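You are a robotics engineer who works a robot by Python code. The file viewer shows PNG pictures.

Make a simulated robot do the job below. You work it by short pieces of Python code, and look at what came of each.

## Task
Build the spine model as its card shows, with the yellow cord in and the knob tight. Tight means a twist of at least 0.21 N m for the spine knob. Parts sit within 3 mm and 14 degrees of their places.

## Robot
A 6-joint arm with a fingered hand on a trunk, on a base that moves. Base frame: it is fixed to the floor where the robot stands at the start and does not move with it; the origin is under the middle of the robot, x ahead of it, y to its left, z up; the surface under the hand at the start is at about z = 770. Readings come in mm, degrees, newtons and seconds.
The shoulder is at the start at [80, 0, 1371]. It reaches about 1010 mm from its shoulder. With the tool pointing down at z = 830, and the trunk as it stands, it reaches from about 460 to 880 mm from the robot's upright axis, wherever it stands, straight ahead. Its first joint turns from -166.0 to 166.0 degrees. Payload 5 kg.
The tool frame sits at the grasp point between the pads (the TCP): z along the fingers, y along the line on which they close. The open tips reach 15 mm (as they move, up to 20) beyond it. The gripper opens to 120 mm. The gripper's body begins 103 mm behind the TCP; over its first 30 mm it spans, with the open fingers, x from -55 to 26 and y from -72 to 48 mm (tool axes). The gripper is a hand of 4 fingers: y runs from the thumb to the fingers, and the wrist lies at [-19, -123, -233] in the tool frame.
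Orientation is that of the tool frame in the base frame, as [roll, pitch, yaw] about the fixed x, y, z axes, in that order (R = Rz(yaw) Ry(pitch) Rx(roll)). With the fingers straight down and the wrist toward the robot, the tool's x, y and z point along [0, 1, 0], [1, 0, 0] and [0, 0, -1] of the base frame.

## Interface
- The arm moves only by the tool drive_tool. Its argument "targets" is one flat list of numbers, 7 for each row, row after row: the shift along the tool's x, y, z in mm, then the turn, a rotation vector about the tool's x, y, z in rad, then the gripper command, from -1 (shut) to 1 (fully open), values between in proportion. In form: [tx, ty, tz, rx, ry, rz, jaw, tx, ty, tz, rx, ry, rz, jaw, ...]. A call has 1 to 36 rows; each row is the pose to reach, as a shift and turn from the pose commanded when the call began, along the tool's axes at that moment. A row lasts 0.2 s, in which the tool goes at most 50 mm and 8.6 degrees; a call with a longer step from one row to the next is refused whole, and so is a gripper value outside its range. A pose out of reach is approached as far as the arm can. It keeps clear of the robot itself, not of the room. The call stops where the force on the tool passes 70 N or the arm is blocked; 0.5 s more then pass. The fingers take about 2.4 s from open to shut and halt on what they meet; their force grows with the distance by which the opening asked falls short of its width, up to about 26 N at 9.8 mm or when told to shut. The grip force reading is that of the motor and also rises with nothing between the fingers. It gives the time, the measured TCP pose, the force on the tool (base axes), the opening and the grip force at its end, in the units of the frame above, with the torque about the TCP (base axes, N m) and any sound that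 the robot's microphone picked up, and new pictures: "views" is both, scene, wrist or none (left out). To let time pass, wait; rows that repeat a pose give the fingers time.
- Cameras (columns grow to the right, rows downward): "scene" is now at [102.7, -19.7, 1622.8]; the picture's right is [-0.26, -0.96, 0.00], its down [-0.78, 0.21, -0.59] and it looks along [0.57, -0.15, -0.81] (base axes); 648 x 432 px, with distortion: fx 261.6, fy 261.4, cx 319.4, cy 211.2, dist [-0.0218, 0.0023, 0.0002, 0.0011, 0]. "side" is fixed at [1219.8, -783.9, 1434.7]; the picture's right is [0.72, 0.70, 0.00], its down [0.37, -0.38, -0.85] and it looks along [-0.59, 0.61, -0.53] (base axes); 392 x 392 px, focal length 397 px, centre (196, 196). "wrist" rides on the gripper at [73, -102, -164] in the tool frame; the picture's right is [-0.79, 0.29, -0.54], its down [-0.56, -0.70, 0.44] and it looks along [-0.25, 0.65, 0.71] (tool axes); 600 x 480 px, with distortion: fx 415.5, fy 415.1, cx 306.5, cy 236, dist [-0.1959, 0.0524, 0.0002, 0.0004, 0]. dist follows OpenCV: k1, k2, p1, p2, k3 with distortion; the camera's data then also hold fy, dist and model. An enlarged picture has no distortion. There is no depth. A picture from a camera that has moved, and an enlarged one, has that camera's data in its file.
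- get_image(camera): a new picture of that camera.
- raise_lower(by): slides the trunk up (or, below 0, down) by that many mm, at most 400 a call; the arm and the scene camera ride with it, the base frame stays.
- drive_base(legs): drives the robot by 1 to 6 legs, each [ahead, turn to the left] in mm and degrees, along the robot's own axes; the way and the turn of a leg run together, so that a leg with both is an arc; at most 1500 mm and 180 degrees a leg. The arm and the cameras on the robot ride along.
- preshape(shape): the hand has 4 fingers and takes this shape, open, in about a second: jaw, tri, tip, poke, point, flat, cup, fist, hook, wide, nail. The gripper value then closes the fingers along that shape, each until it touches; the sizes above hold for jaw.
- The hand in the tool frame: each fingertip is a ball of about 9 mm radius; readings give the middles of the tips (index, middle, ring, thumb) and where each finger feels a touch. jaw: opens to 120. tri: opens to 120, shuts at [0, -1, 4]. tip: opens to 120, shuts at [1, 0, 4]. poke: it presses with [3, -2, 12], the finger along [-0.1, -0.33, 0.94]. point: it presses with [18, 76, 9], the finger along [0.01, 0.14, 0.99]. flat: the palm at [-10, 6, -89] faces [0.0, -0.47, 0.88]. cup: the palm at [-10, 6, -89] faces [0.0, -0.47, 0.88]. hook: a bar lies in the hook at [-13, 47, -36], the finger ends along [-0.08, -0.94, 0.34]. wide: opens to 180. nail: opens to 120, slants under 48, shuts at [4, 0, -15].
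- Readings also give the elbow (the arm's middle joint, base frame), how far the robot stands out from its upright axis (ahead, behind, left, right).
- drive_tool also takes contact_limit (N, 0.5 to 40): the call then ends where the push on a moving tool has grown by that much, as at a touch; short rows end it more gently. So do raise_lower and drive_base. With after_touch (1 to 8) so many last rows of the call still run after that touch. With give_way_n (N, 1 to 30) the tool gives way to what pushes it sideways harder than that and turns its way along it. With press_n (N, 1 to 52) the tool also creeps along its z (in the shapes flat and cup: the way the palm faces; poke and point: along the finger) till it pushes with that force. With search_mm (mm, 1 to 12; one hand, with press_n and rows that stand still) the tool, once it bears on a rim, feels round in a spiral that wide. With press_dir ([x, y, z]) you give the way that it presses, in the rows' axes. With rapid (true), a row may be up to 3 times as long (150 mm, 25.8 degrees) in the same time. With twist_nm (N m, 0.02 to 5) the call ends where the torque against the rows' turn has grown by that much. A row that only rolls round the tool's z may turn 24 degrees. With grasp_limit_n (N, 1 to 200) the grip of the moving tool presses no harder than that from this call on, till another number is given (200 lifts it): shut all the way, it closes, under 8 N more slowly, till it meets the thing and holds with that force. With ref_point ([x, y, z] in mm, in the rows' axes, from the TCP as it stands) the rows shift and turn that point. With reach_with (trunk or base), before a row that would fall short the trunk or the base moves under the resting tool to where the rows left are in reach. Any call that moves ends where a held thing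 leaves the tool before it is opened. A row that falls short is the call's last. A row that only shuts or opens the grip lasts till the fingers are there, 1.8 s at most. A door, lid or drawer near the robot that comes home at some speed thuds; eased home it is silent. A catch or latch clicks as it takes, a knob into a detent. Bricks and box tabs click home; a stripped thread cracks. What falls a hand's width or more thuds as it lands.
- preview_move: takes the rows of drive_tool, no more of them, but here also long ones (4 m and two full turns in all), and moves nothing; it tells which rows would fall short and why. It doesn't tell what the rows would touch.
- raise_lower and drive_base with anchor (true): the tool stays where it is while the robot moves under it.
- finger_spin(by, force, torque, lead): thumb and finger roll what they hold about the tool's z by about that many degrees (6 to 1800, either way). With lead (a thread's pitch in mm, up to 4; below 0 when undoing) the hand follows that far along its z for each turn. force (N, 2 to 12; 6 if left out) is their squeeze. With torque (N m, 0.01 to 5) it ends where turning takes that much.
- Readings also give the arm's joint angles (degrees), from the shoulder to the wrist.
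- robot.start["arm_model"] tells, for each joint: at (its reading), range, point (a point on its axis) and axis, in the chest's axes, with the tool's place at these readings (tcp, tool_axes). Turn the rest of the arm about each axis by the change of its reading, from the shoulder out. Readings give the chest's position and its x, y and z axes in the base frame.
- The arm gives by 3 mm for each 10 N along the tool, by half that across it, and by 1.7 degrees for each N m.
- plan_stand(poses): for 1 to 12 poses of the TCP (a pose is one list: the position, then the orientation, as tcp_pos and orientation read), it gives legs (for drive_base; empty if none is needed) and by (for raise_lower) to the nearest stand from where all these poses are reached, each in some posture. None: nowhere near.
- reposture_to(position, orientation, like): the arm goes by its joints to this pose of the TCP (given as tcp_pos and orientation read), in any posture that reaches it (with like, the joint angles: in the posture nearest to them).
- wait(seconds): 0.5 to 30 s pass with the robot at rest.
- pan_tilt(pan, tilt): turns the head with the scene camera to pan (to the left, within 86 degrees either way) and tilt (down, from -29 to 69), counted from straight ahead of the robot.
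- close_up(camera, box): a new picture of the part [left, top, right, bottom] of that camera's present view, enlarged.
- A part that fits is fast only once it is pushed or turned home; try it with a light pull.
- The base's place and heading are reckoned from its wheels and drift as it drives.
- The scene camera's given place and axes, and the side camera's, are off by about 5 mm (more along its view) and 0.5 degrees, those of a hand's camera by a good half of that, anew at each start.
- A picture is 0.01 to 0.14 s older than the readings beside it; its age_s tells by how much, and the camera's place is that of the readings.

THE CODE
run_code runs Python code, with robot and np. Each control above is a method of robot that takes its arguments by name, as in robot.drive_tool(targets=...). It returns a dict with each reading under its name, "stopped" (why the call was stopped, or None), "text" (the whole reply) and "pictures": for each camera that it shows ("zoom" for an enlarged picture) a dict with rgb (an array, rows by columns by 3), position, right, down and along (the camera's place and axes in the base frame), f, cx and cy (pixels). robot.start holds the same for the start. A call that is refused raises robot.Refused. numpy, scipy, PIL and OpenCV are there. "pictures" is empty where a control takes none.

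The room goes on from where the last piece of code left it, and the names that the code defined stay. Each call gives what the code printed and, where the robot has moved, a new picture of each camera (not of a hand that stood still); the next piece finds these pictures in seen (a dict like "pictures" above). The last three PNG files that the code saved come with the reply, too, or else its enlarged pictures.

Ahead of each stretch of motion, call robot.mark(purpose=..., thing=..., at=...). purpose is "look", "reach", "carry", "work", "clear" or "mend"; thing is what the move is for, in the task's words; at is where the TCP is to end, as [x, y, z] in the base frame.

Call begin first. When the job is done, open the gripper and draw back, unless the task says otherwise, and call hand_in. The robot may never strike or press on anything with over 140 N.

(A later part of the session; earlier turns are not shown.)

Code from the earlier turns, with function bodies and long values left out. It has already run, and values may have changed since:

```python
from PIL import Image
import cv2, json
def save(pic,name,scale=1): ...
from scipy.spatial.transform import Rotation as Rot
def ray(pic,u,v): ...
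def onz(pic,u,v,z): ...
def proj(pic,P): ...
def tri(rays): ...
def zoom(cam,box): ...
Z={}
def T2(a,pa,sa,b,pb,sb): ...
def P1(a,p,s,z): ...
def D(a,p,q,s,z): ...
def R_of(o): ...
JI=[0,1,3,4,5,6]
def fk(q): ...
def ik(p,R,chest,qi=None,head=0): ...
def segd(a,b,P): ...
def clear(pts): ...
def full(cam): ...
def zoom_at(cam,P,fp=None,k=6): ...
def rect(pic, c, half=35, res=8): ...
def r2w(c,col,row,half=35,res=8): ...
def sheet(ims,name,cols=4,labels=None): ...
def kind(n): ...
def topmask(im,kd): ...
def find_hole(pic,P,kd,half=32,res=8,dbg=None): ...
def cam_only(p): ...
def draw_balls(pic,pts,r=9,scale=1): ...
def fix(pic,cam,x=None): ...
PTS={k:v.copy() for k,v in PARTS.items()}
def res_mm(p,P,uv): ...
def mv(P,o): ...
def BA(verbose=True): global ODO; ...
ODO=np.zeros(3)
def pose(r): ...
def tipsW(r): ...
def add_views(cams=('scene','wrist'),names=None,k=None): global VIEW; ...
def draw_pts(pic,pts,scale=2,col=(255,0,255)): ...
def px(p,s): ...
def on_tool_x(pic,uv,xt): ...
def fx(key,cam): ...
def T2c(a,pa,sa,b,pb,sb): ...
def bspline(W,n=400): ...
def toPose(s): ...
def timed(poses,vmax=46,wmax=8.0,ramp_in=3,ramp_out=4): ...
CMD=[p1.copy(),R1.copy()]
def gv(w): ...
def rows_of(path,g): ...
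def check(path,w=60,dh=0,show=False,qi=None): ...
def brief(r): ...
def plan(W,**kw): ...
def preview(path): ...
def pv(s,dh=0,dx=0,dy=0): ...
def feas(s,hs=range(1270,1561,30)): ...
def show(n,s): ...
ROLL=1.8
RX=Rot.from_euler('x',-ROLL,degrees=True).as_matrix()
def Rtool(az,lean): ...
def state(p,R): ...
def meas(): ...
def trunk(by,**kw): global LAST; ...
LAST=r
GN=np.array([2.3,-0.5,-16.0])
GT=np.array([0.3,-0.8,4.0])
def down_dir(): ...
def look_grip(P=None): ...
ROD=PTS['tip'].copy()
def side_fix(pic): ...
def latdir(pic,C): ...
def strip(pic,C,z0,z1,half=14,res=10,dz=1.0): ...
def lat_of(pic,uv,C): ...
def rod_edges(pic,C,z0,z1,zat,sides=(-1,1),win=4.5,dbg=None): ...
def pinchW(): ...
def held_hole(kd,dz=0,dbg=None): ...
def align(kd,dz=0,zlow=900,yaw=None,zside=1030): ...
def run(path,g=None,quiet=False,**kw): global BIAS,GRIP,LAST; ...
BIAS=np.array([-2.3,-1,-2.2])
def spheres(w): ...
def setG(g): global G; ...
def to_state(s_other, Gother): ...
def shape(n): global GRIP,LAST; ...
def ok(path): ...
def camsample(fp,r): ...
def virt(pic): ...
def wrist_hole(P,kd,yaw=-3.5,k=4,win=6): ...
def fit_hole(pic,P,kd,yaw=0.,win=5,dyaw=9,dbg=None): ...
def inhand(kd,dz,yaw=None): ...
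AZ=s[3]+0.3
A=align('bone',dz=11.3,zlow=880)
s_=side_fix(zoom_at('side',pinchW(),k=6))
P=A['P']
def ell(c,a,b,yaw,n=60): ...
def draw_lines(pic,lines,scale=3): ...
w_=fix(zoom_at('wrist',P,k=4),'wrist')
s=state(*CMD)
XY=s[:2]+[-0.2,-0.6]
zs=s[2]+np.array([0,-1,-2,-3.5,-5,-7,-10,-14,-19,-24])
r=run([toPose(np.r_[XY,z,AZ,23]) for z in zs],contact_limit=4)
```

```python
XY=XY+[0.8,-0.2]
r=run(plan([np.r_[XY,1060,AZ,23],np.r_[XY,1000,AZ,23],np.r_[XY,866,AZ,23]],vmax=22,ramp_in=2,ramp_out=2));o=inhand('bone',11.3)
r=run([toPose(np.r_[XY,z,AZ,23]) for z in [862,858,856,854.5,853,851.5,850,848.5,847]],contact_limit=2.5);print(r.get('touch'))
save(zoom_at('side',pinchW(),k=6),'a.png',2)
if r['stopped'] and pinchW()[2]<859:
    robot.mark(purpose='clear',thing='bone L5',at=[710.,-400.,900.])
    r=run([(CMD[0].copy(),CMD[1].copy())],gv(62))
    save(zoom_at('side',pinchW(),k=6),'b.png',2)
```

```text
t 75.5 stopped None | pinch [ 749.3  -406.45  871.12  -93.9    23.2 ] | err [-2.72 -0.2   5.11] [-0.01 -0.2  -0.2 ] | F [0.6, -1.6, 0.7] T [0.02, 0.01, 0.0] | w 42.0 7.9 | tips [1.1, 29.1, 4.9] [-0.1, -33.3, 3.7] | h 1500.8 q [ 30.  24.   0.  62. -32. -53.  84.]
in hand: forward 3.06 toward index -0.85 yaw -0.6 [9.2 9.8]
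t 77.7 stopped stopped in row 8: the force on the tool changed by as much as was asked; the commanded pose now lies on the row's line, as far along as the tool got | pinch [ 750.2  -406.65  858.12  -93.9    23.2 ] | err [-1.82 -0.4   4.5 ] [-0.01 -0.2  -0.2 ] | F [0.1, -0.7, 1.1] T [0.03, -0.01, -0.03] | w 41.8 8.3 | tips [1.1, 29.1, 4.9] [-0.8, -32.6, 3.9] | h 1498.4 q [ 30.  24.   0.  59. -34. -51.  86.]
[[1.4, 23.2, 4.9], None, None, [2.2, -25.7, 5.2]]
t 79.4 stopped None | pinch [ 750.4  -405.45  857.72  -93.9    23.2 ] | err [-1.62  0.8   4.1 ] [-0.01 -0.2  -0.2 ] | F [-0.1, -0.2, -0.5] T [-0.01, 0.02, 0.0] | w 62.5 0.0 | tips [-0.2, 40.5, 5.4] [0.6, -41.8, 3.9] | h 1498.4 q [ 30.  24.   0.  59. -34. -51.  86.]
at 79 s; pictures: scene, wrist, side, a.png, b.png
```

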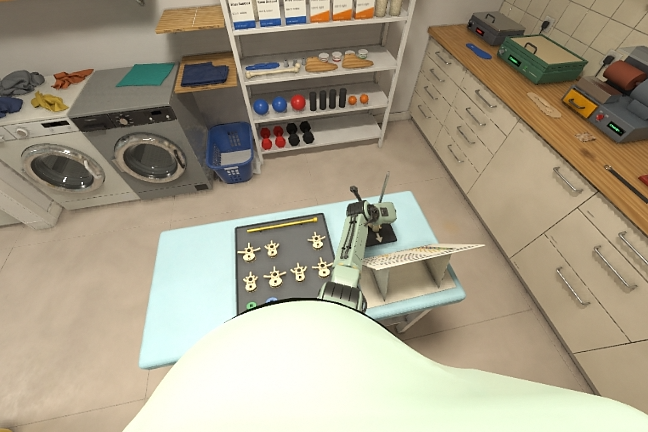

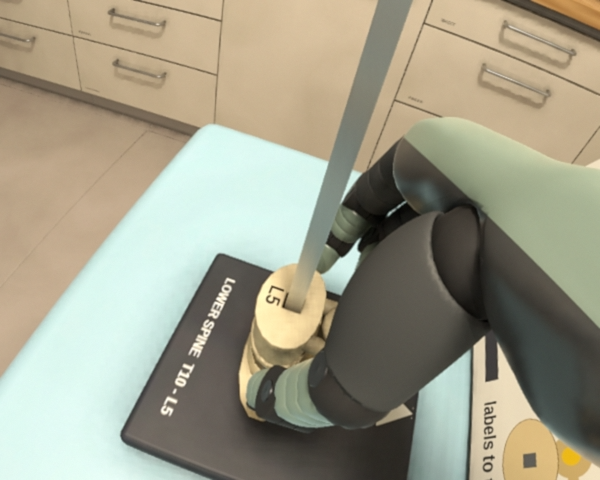

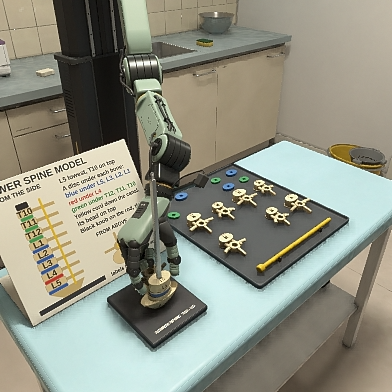

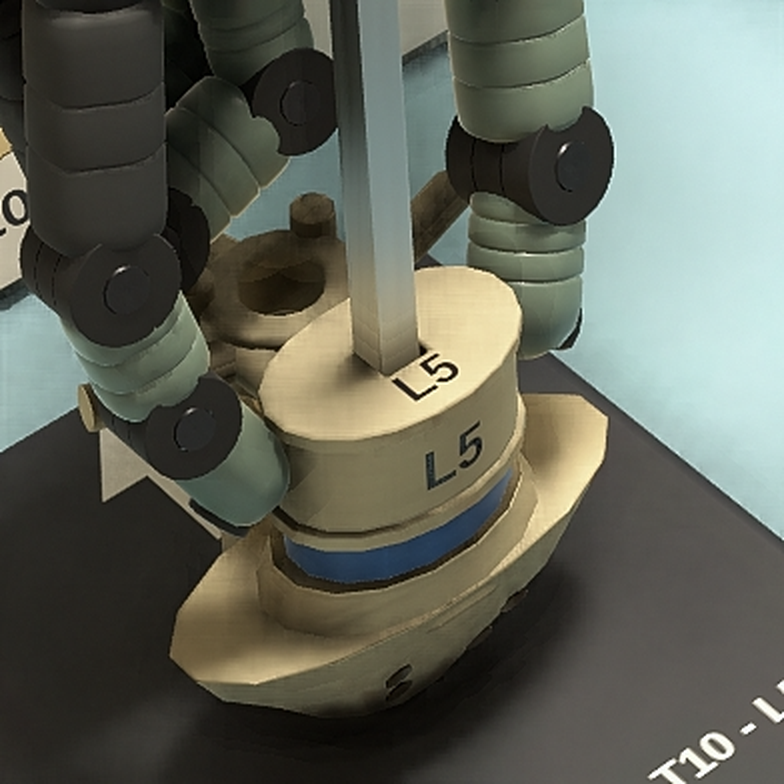

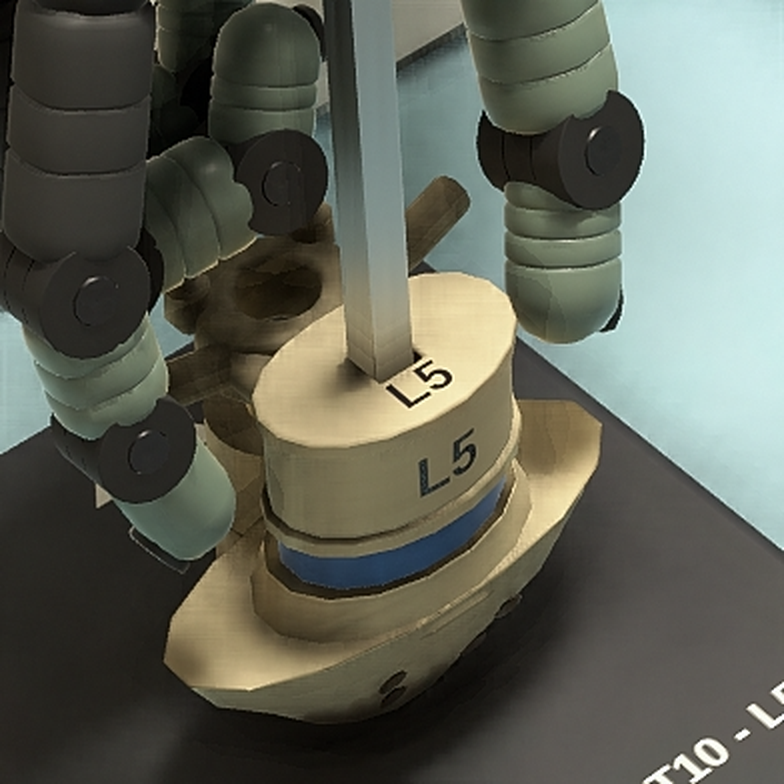

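```python
zr=side_fix(zoom_at('side',PTS['red']+[0,-10,0],k=6));save(zr,'a.png',3)
def rectv(pic,c,half=60,res=7):
    im=rect(pic,np.array(c,float),half,res).copy();n=im.shape[0]
    for k in range(-half,half+1,10):
        x=int((n-1)/2+k*res);cv2.line(im,(x,0),(x,8 if k%50 else 20),(255,0,255),1);cv2.line(im,(0,x),(8 if k%50 else 20,x),(255,0,255),1)
    return im
p3=fix(Z['sc_t3'],'scene')
Image.fromarray(rectv(p3,mv(np.r_[PTS['red'][:2],783.],ODO))).save('b.png')
# rim corner and edges from the two start views
for n,pa,pb in [('far right corner',None,None)]: pass
zc=side_fix(zoom_at('side',np.array([868,-205,783.]),k=6));save(zc,'c.png',3)
```

```text
at 79 s; pictures: a.png, b.png, c.png
```

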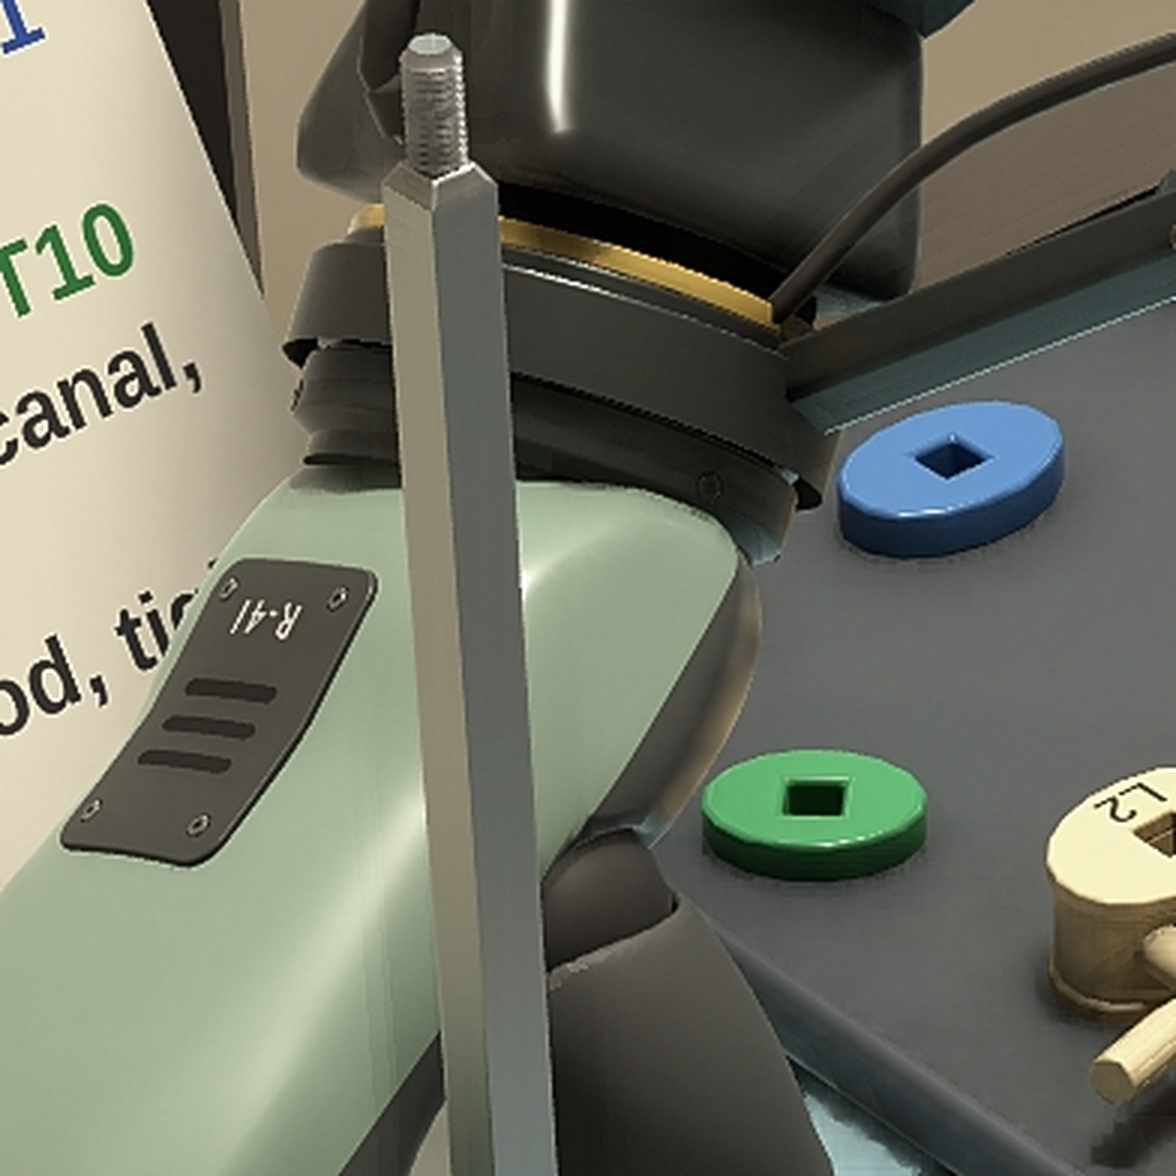

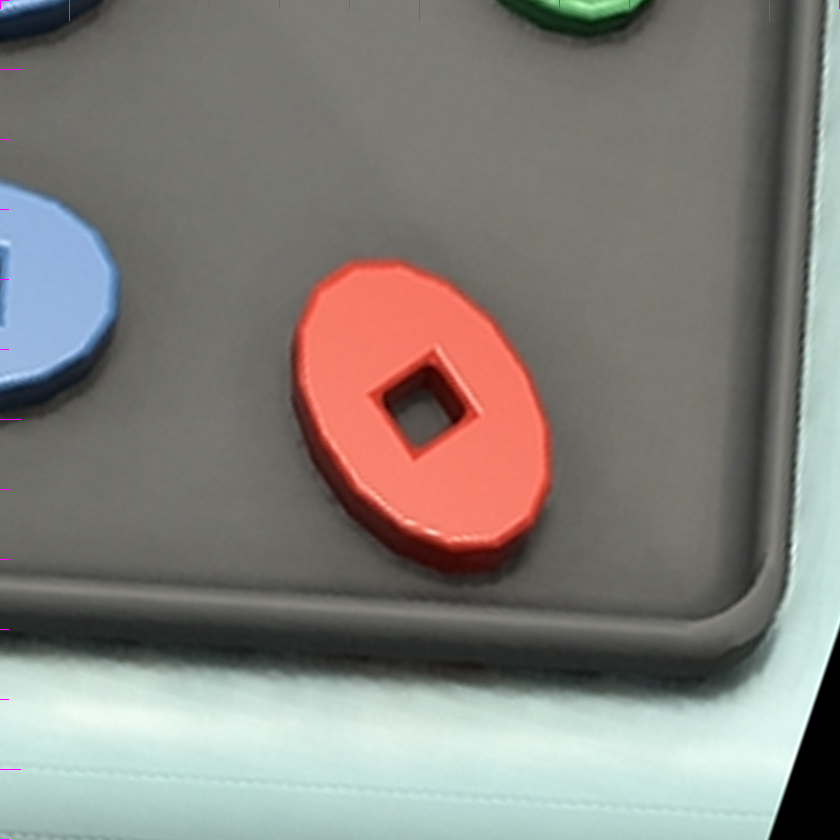

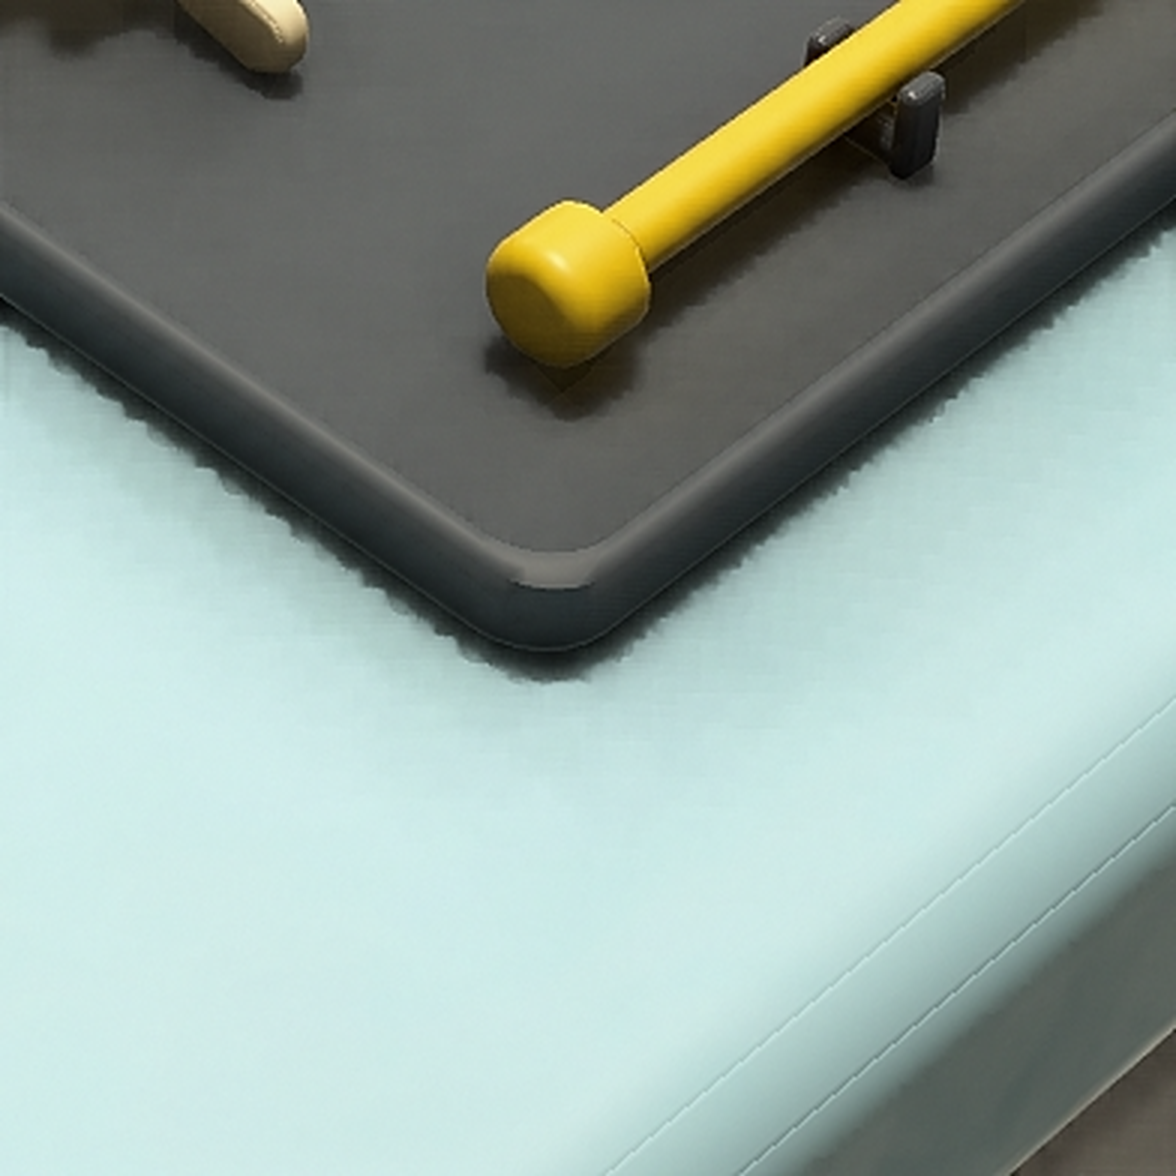

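```python
def setroll(a):
    global ROLL,RX
    ROLL=a;RX=Rot.from_euler('x',-ROLL,degrees=True).as_matrix()
chest=np.array(LAST['chest position'],float)
setG(GN);setroll(5.0)
b=PTS['red']
for hh in (1498,1520,1545):
    for z in (788,803,830):
        q,e,pts=ik(*toPose(np.r_[b[:2],z,-145.6,15]),np.array([chest[0],chest[1],hh]),qi=np.array([-20,-10,0,90,-40,-100,140.]));print(hh,z,q[JI].round(0),round(e,1),(pts[3]-chest).round(0))
setG(GT);setroll(1.8)
s=state(*CMD);print(s)
path=plan([s+[-5,0,18,0,0],s+[-52,0,42,0,0],[695,-330,905,-94,21],[680,-270,900,-96,20]])
check(path,w=62);ok(path)
```

```text
1498 788 [  -2.   -4.   82.  -33. -108.  152.] 0.0 [  90.    0. -409.]
1498 803 [  -2.   -5.   85.  -34. -110.  150.] 0.0 [  86.    0. -409.]
1498 830 [  -2.   -6.   91.  -35. -114.  147.] 0.0 [  79.   -0. -409.]
1520 788 [  -2.   -3.   77.  -33. -104.  154.] 0.0 [  99.    1. -387.]
1520 803 [  -2.   -4.   80.  -33. -107.  152.] 0.0 [  93.    0. -387.]
1520 830 [  -2.   -5.   86.  -34. -111.  150.] 0.0 [  84.    0. -387.]
1545 788 [  -2.   -1.   70.  -32. -100.  156.] 0.0 [ 111.    1. -361.]
1545 803 [  -2.   -2.   74.  -32. -103.  155.] 0.0 [ 103.    1. -362.]
1545 830 [  -2.   -4.   81.  -33. -107.  152.] 0.0 [  92.    0. -362.]
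[ 752.01 -406.24  853.61  -93.7    23.  ]
rows 8 ikerr 0.0 j4min 61 j6min -74 armaxis-card 101 hand-card 80 hand-rod 11 lowest 852
at 79 s; pictures: scene, wrist, side
```

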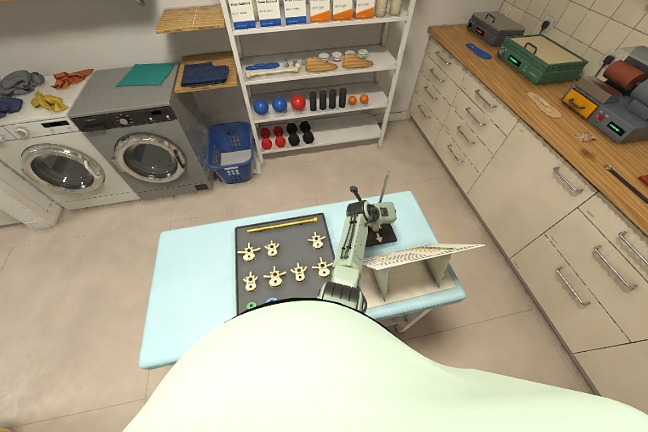

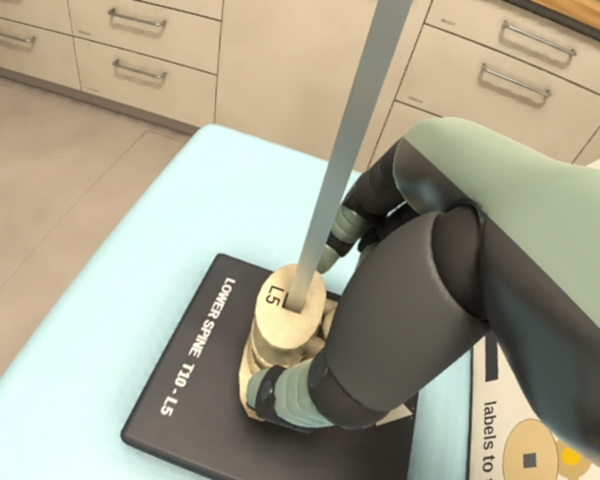

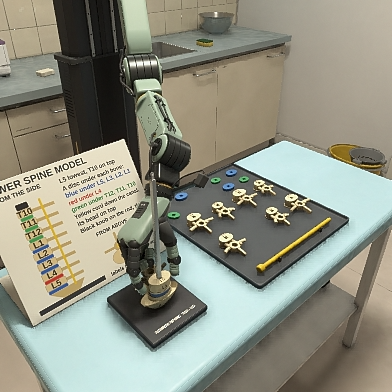

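```python
def resync(f=1.0):
    global BIAS
    CMD[0]=CMD[0]+BIAS;BIAS=np.zeros(3)
    e=Rot.from_matrix(pose(LAST)[1]@CMD[1].T).as_rotvec();CMD[1]=Rot.from_rotvec(e*0.6).as_matrix()@CMD[1]
r=run(path);resync();shape('nail');setroll(5.0)
AZ=-145.6
path=plan([[620,-190,885,-108,18],[490,-130,860,-138,15],[b[0],b[1],835,AZ,15],[b[0],b[1],804,AZ,15]],vmax=40)
T=check(path,w=80)
if ok(path) and T[:,4].min()>25:
    robot.mark(purpose='reach',thing='red disc under L4',at=[float(b[0]),float(b[1]),773.])
    r=run(path,np.interp(np.arange(len(path)),[0,5],[.6,gv(51)]))
    o=wrist_hole(b+[0,0,.5-BIAS[2]],'red',yaw=34.4);print(o['P'],o['yaw'],o['size'],BIAS);Image.fromarray(o['img']).save('c.png')
    look_grip()
```

```text
t 81.4 stopped None | pinch [ 680.22 -269.32  901.62  -96.1    20.1 ] | err [0.22 0.7  1.62] [-0.29 -0.07 -0.1 ] | F [-0.4, 0.3, -0.8] T [-0.03, -0.01, -0.02] | w 62.5 0.0 | tips [-0.2, 40.5, 5.4] [0.6, -41.8, 3.9] | h 1498.4 q [ 18.   7.   0.  92. -36. -74.  88.]
rows 12 ikerr 0.0 j4min 85 j6min -113 armaxis-card 178 hand-card 6 hand-rod 105 lowest 790
at 82 s; pictures: scene, wrist, side
```

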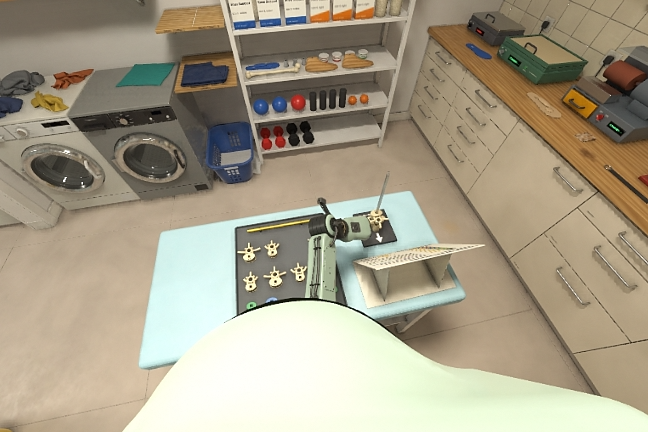

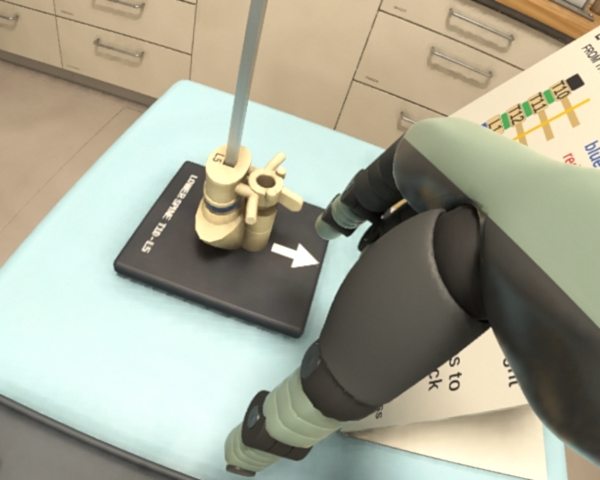

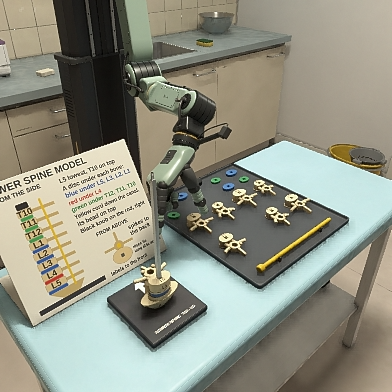

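```python
path=plan([[660,-135,895,-108,18],[490,-110,860,-138,15],[b[0],b[1],835,AZ,15],[b[0],b[1],804,AZ,15]],vmax=40)
T=check(path,w=70)
if ok(path) and T[:,4].min()>25:
    robot.mark(purpose='reach',thing='red disc under L4',at=[float(b[0]),float(b[1]),773.])
    r=run(path,np.interp(np.arange(len(path)),[0,5],[.6,gv(51)]))
    o=wrist_hole(b+[0,0,.5-BIAS[2]],'red',yaw=34.4);print(o['P'],o['yaw'],o['size'],BIAS);Image.fromarray(o['img']).save('c.png')
    look_grip()
```

```text
rows 13 ikerr 0.0 j4min 85 j6min -114 armaxis-card 180 hand-card 57 hand-rod 106 lowest 790
t 85.4 stopped None | pinch [ 447.7  -128.39  803.55 -145.4    14.9 ] | err [-0.95  0.61 -0.45] [0.08 0.06 0.2 ] | F [0.1, 0.3, -0.2] T [-0.01, -0.03, 0.0] | w 50.7 0.0 | tips [2.2, 34.8, -12.6] [2.2, -34.1, -13.9] | h 1498.4 q [  -2.   -5.    0.   85.  -34. -110.  150.]
[ 451.98 -130.44  788.82] 34.4 [ 9.4 11. ] [-0.57  0.37 -0.27]
at 85 s; pictures: scene, wrist, side, c.png, a.png, b.png
```

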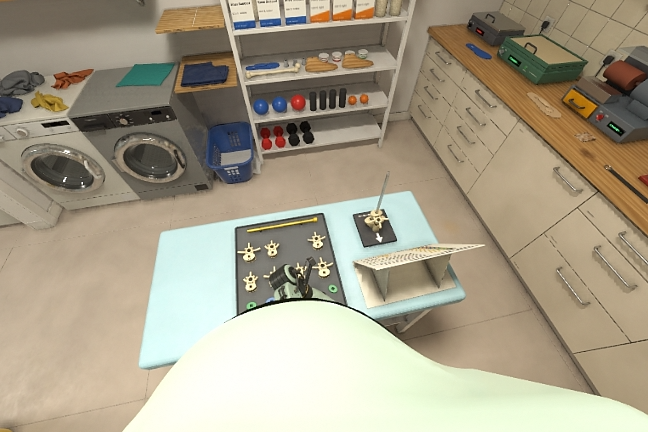

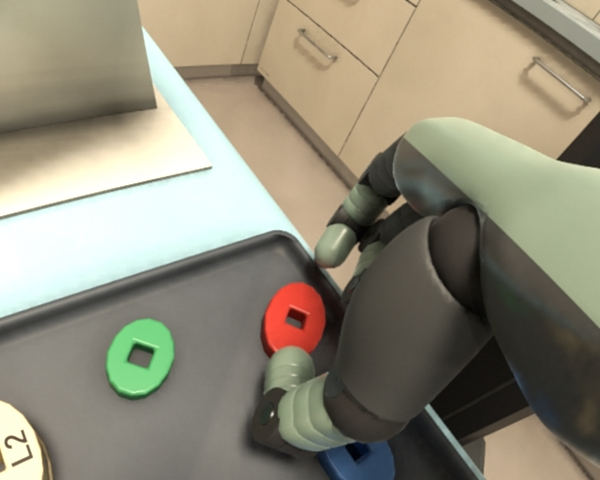

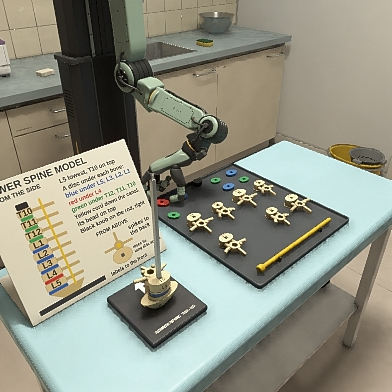

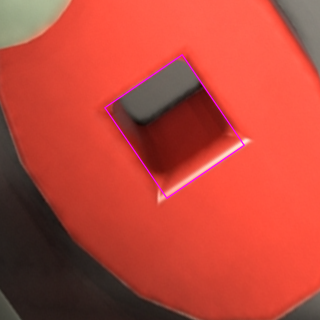

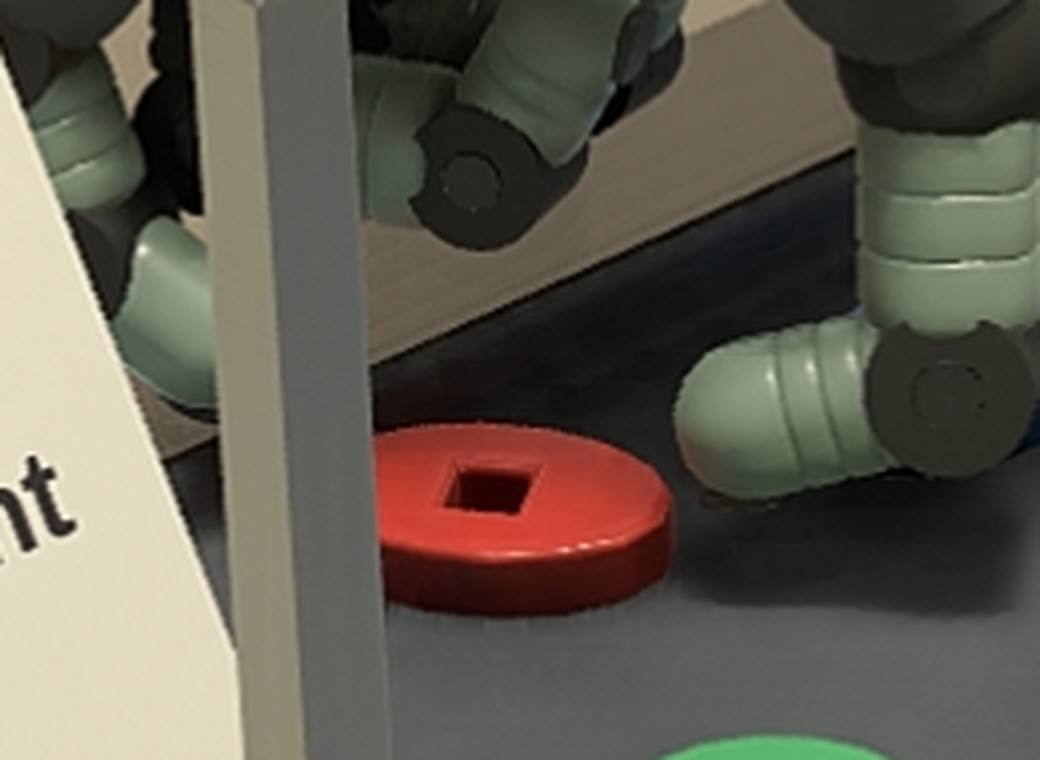

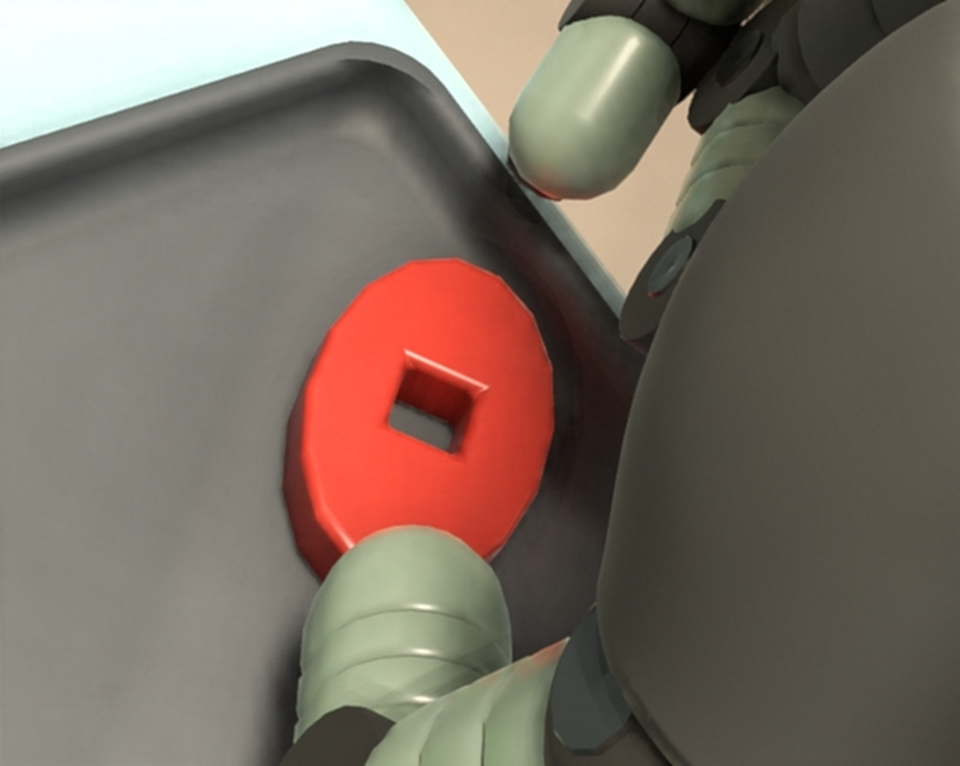

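```python
def fwd(az): a=np.radians(az);return np.array([-np.sin(a),np.cos(a)])
def lat(az): a=np.radians(az);return np.array([np.cos(a),np.sin(a)])
xy=o['P'][:2]-0.7*fwd(AZ)
r=run([toPose(np.r_[xy,z,AZ,15]) for z in [802,798,795,793,792,791,790,789,788,787,786]],contact_limit=2.5)
print(r.get('touch'),tipsW(r)[[0,3]]);o=inhand('red',-1,yaw=34.4)
look_grip()
```

```text
t 86.7 stopped stopped in row 4: the force on the tool changed by as much as was asked; the commanded pose now lies on the row's line, as far along as the tool got | pinch [ 451.9  -130.19  794.15 -145.4    14.9 ] | err [ 0.31 -0.3  -0.27] [0.08 0.06 0.2 ] | F [0.9, 1.0, 1.8] T [0.0, 0.07, 0.03] | w 50.7 0.1 | tips [2.2, 34.8, -12.6] [2.2, -34.1, -13.9] | h 1498.4 q [  -2.   -4.    0.   83.  -33. -108.  151.]
[[-3.7, 32.4, -4.9], None, None, None] [[ 422.7  -150.31  793.83]
 [ 479.98 -112.27  789.28]]
in hand: forward 1.43 toward index -4.7 yaw 0.0 [ 8.9 10.5]
at 87 s; pictures: scene, wrist, side, a.png, b.png
```

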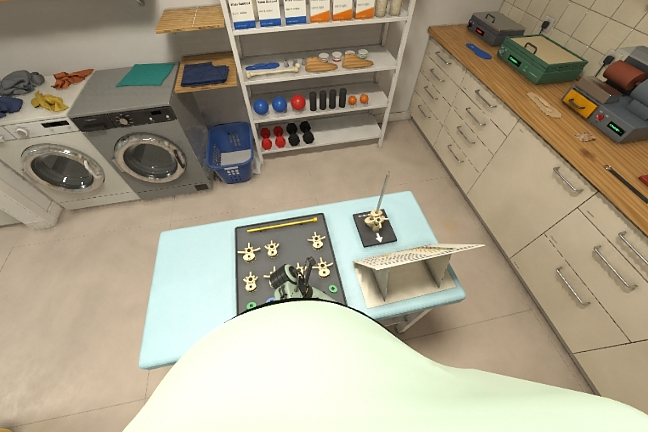

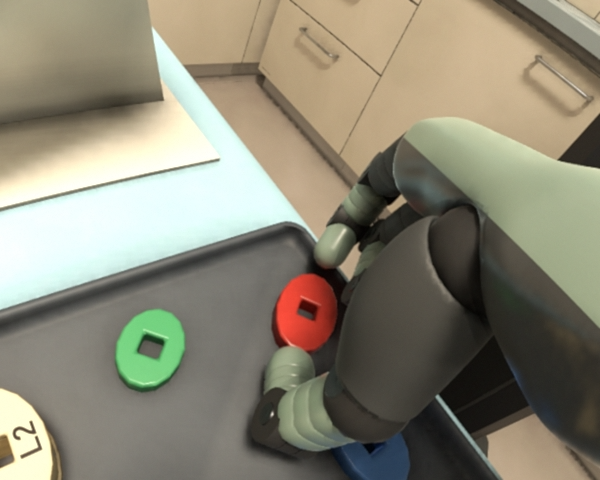

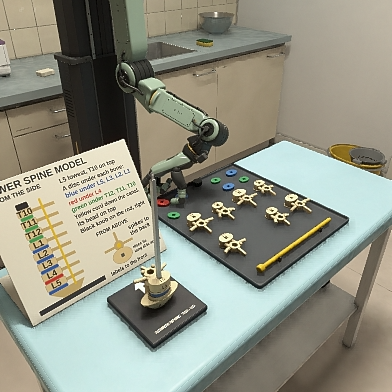

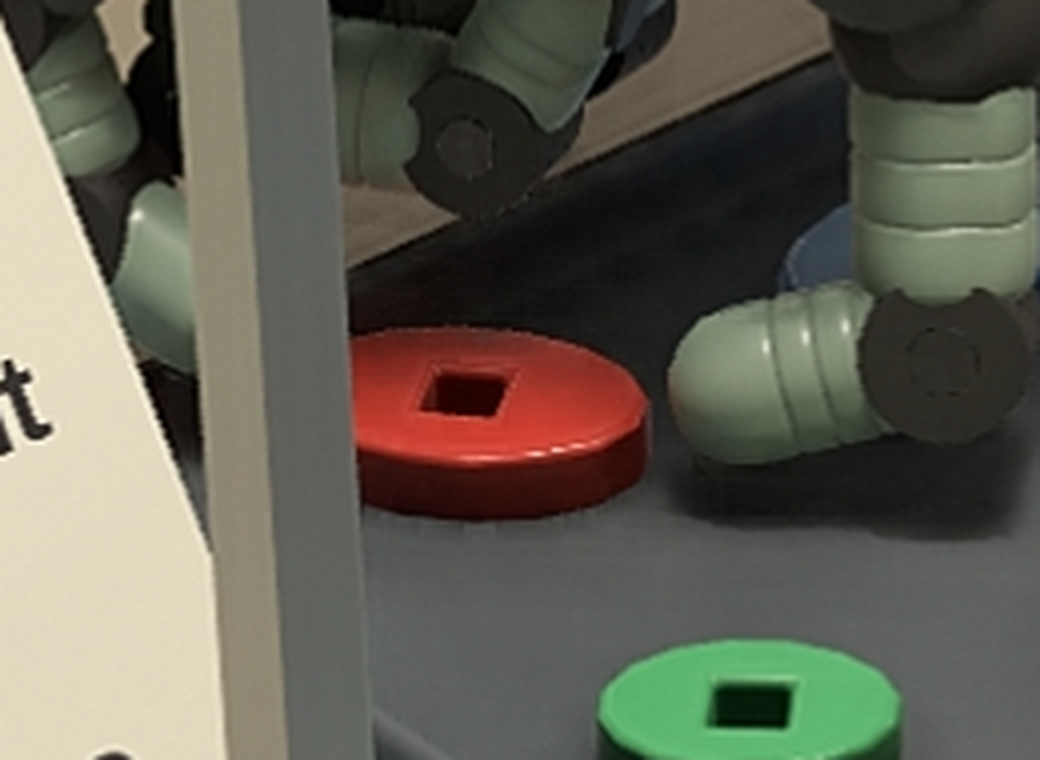

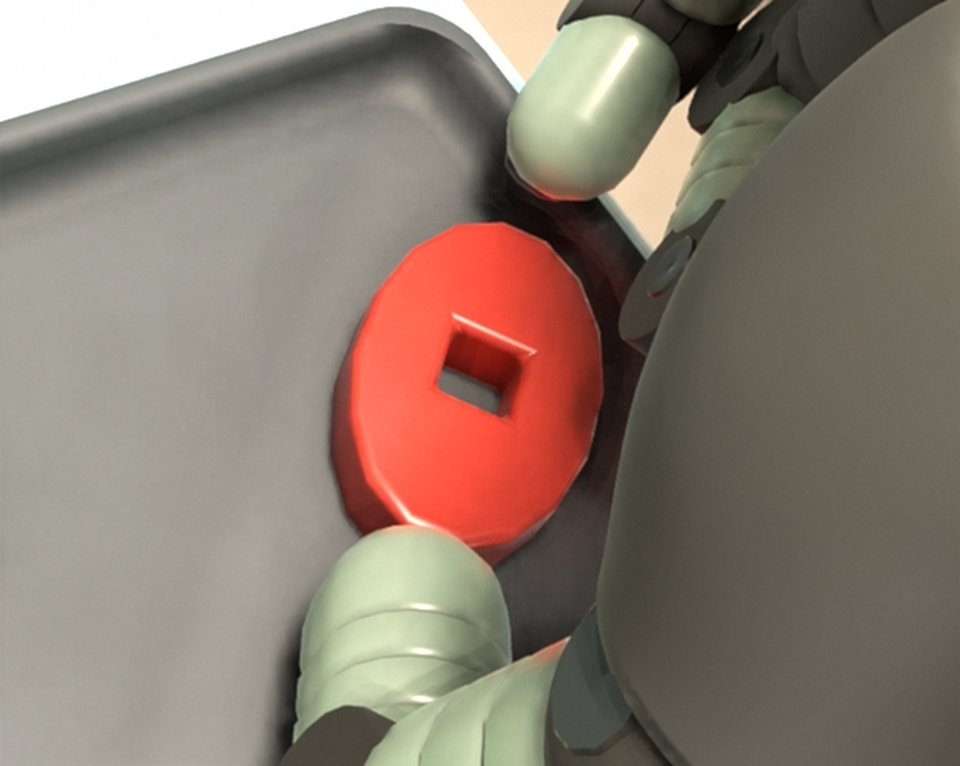

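```python
robot.mark(purpose='carry',thing='red disc under L4',at=[float(ROD[0]),float(ROD[1]),865.])
s=state(*CMD);s[:2]-=1.5*lat(AZ)
r=run([toPose(s)],-1,grasp_limit_n=5,press_n=3.5,press_dir=down_dir());print(r.get('touch'),tipsW(r)[[0,3]])
look_grip()
```

```text
t 87.4 stopped None | pinch [ 452.5  -129.19  796.05 -145.4    14.9 ] | err [-0.33 -0.15  1.63] [0.08 0.06 0.2 ] | F [0.0, -0.2, 0.1] T [0.01, 0.01, 0.0] | w 40.9 0.1 | tips [3.4, 28.1, -15.5] [3.7, -31.0, -15.4] | h 1498.4 q [  -2.   -4.    0.   83.  -33. -108.  151.]
None [[ 429.32 -145.85  798.26]
 [ 478.71 -113.77  793.27]]
at 88 s; pictures: scene, wrist, side, a.png, b.png
```

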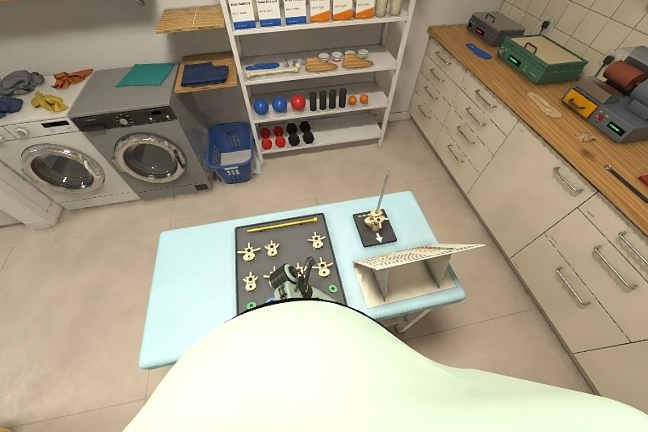

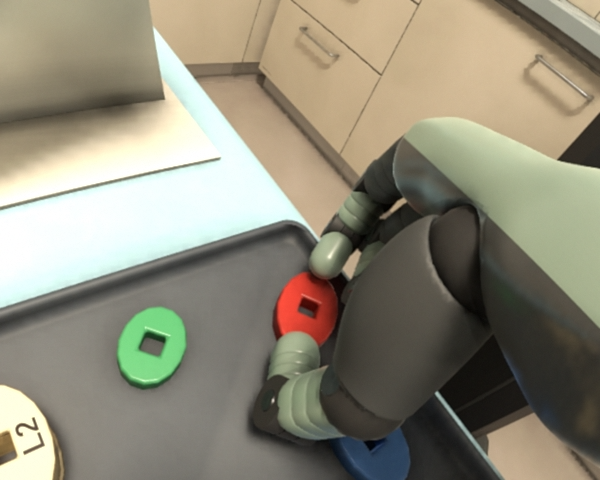

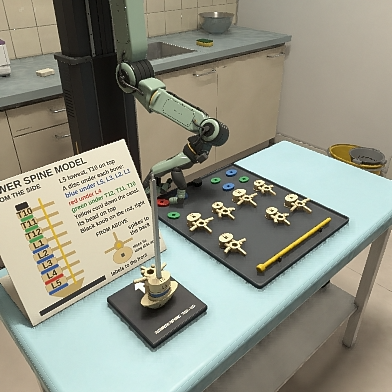

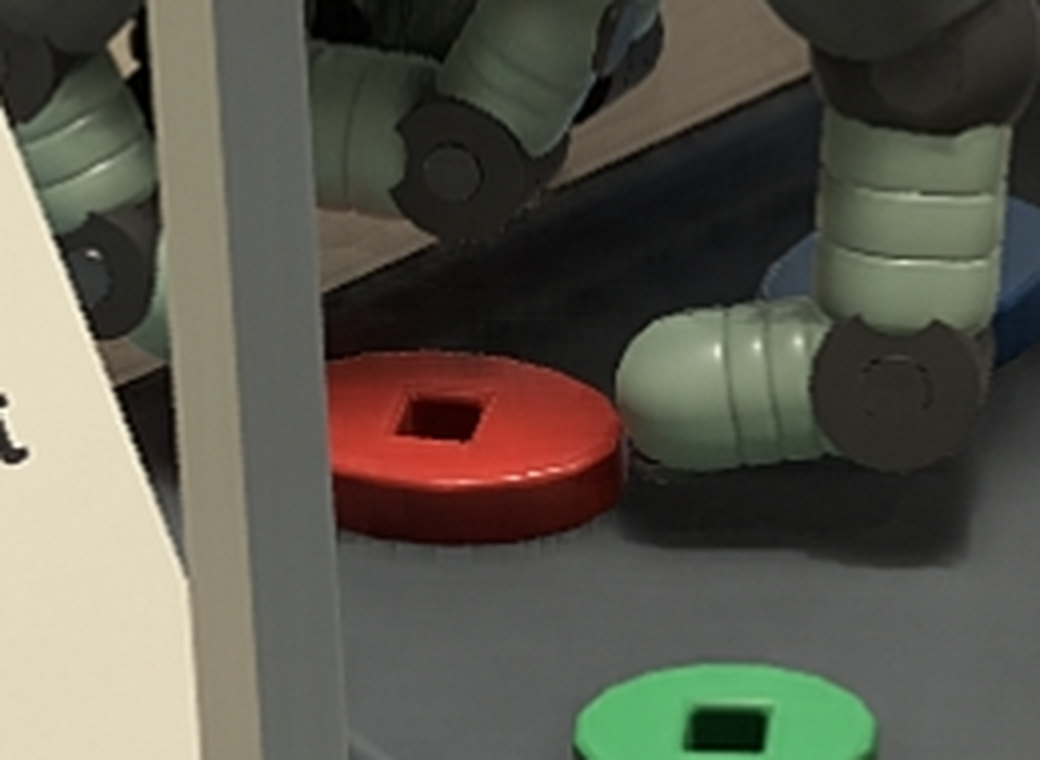

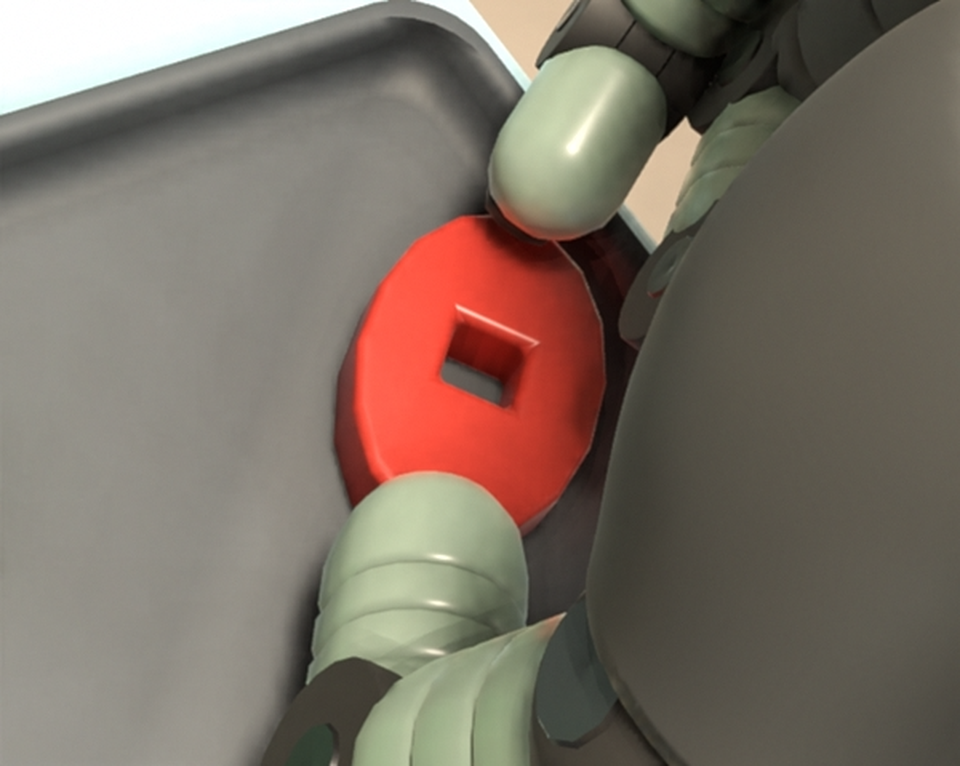

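```python
r=robot.wait(seconds=0.5);LAST=r;brief(r);print(r.get('touch'),tipsW(r)[[0,3]])
look_grip()
```

```text
t 89.4 stopped None | pinch [ 452.5  -129.19  796.05 -145.4    14.9 ] | err [-0.33 -0.15  1.63] [0.08 0.06 0.2 ] | F [1.0, -1.6, -0.2] T [0.0, 0.04, -0.02] | w 0.2 5.1 | tips [5.6, 2.9, -15.9] [2.9, -13.2, -18.4] | h 1498.4 q [  -2.   -4.    0.   83.  -33. -108.  151.]
None [[ 451.49 -133.7   797.09]
 [ 463.23 -122.09  797.45]]
at 89 s; pictures: scene, wrist, side, a.png, b.png
```

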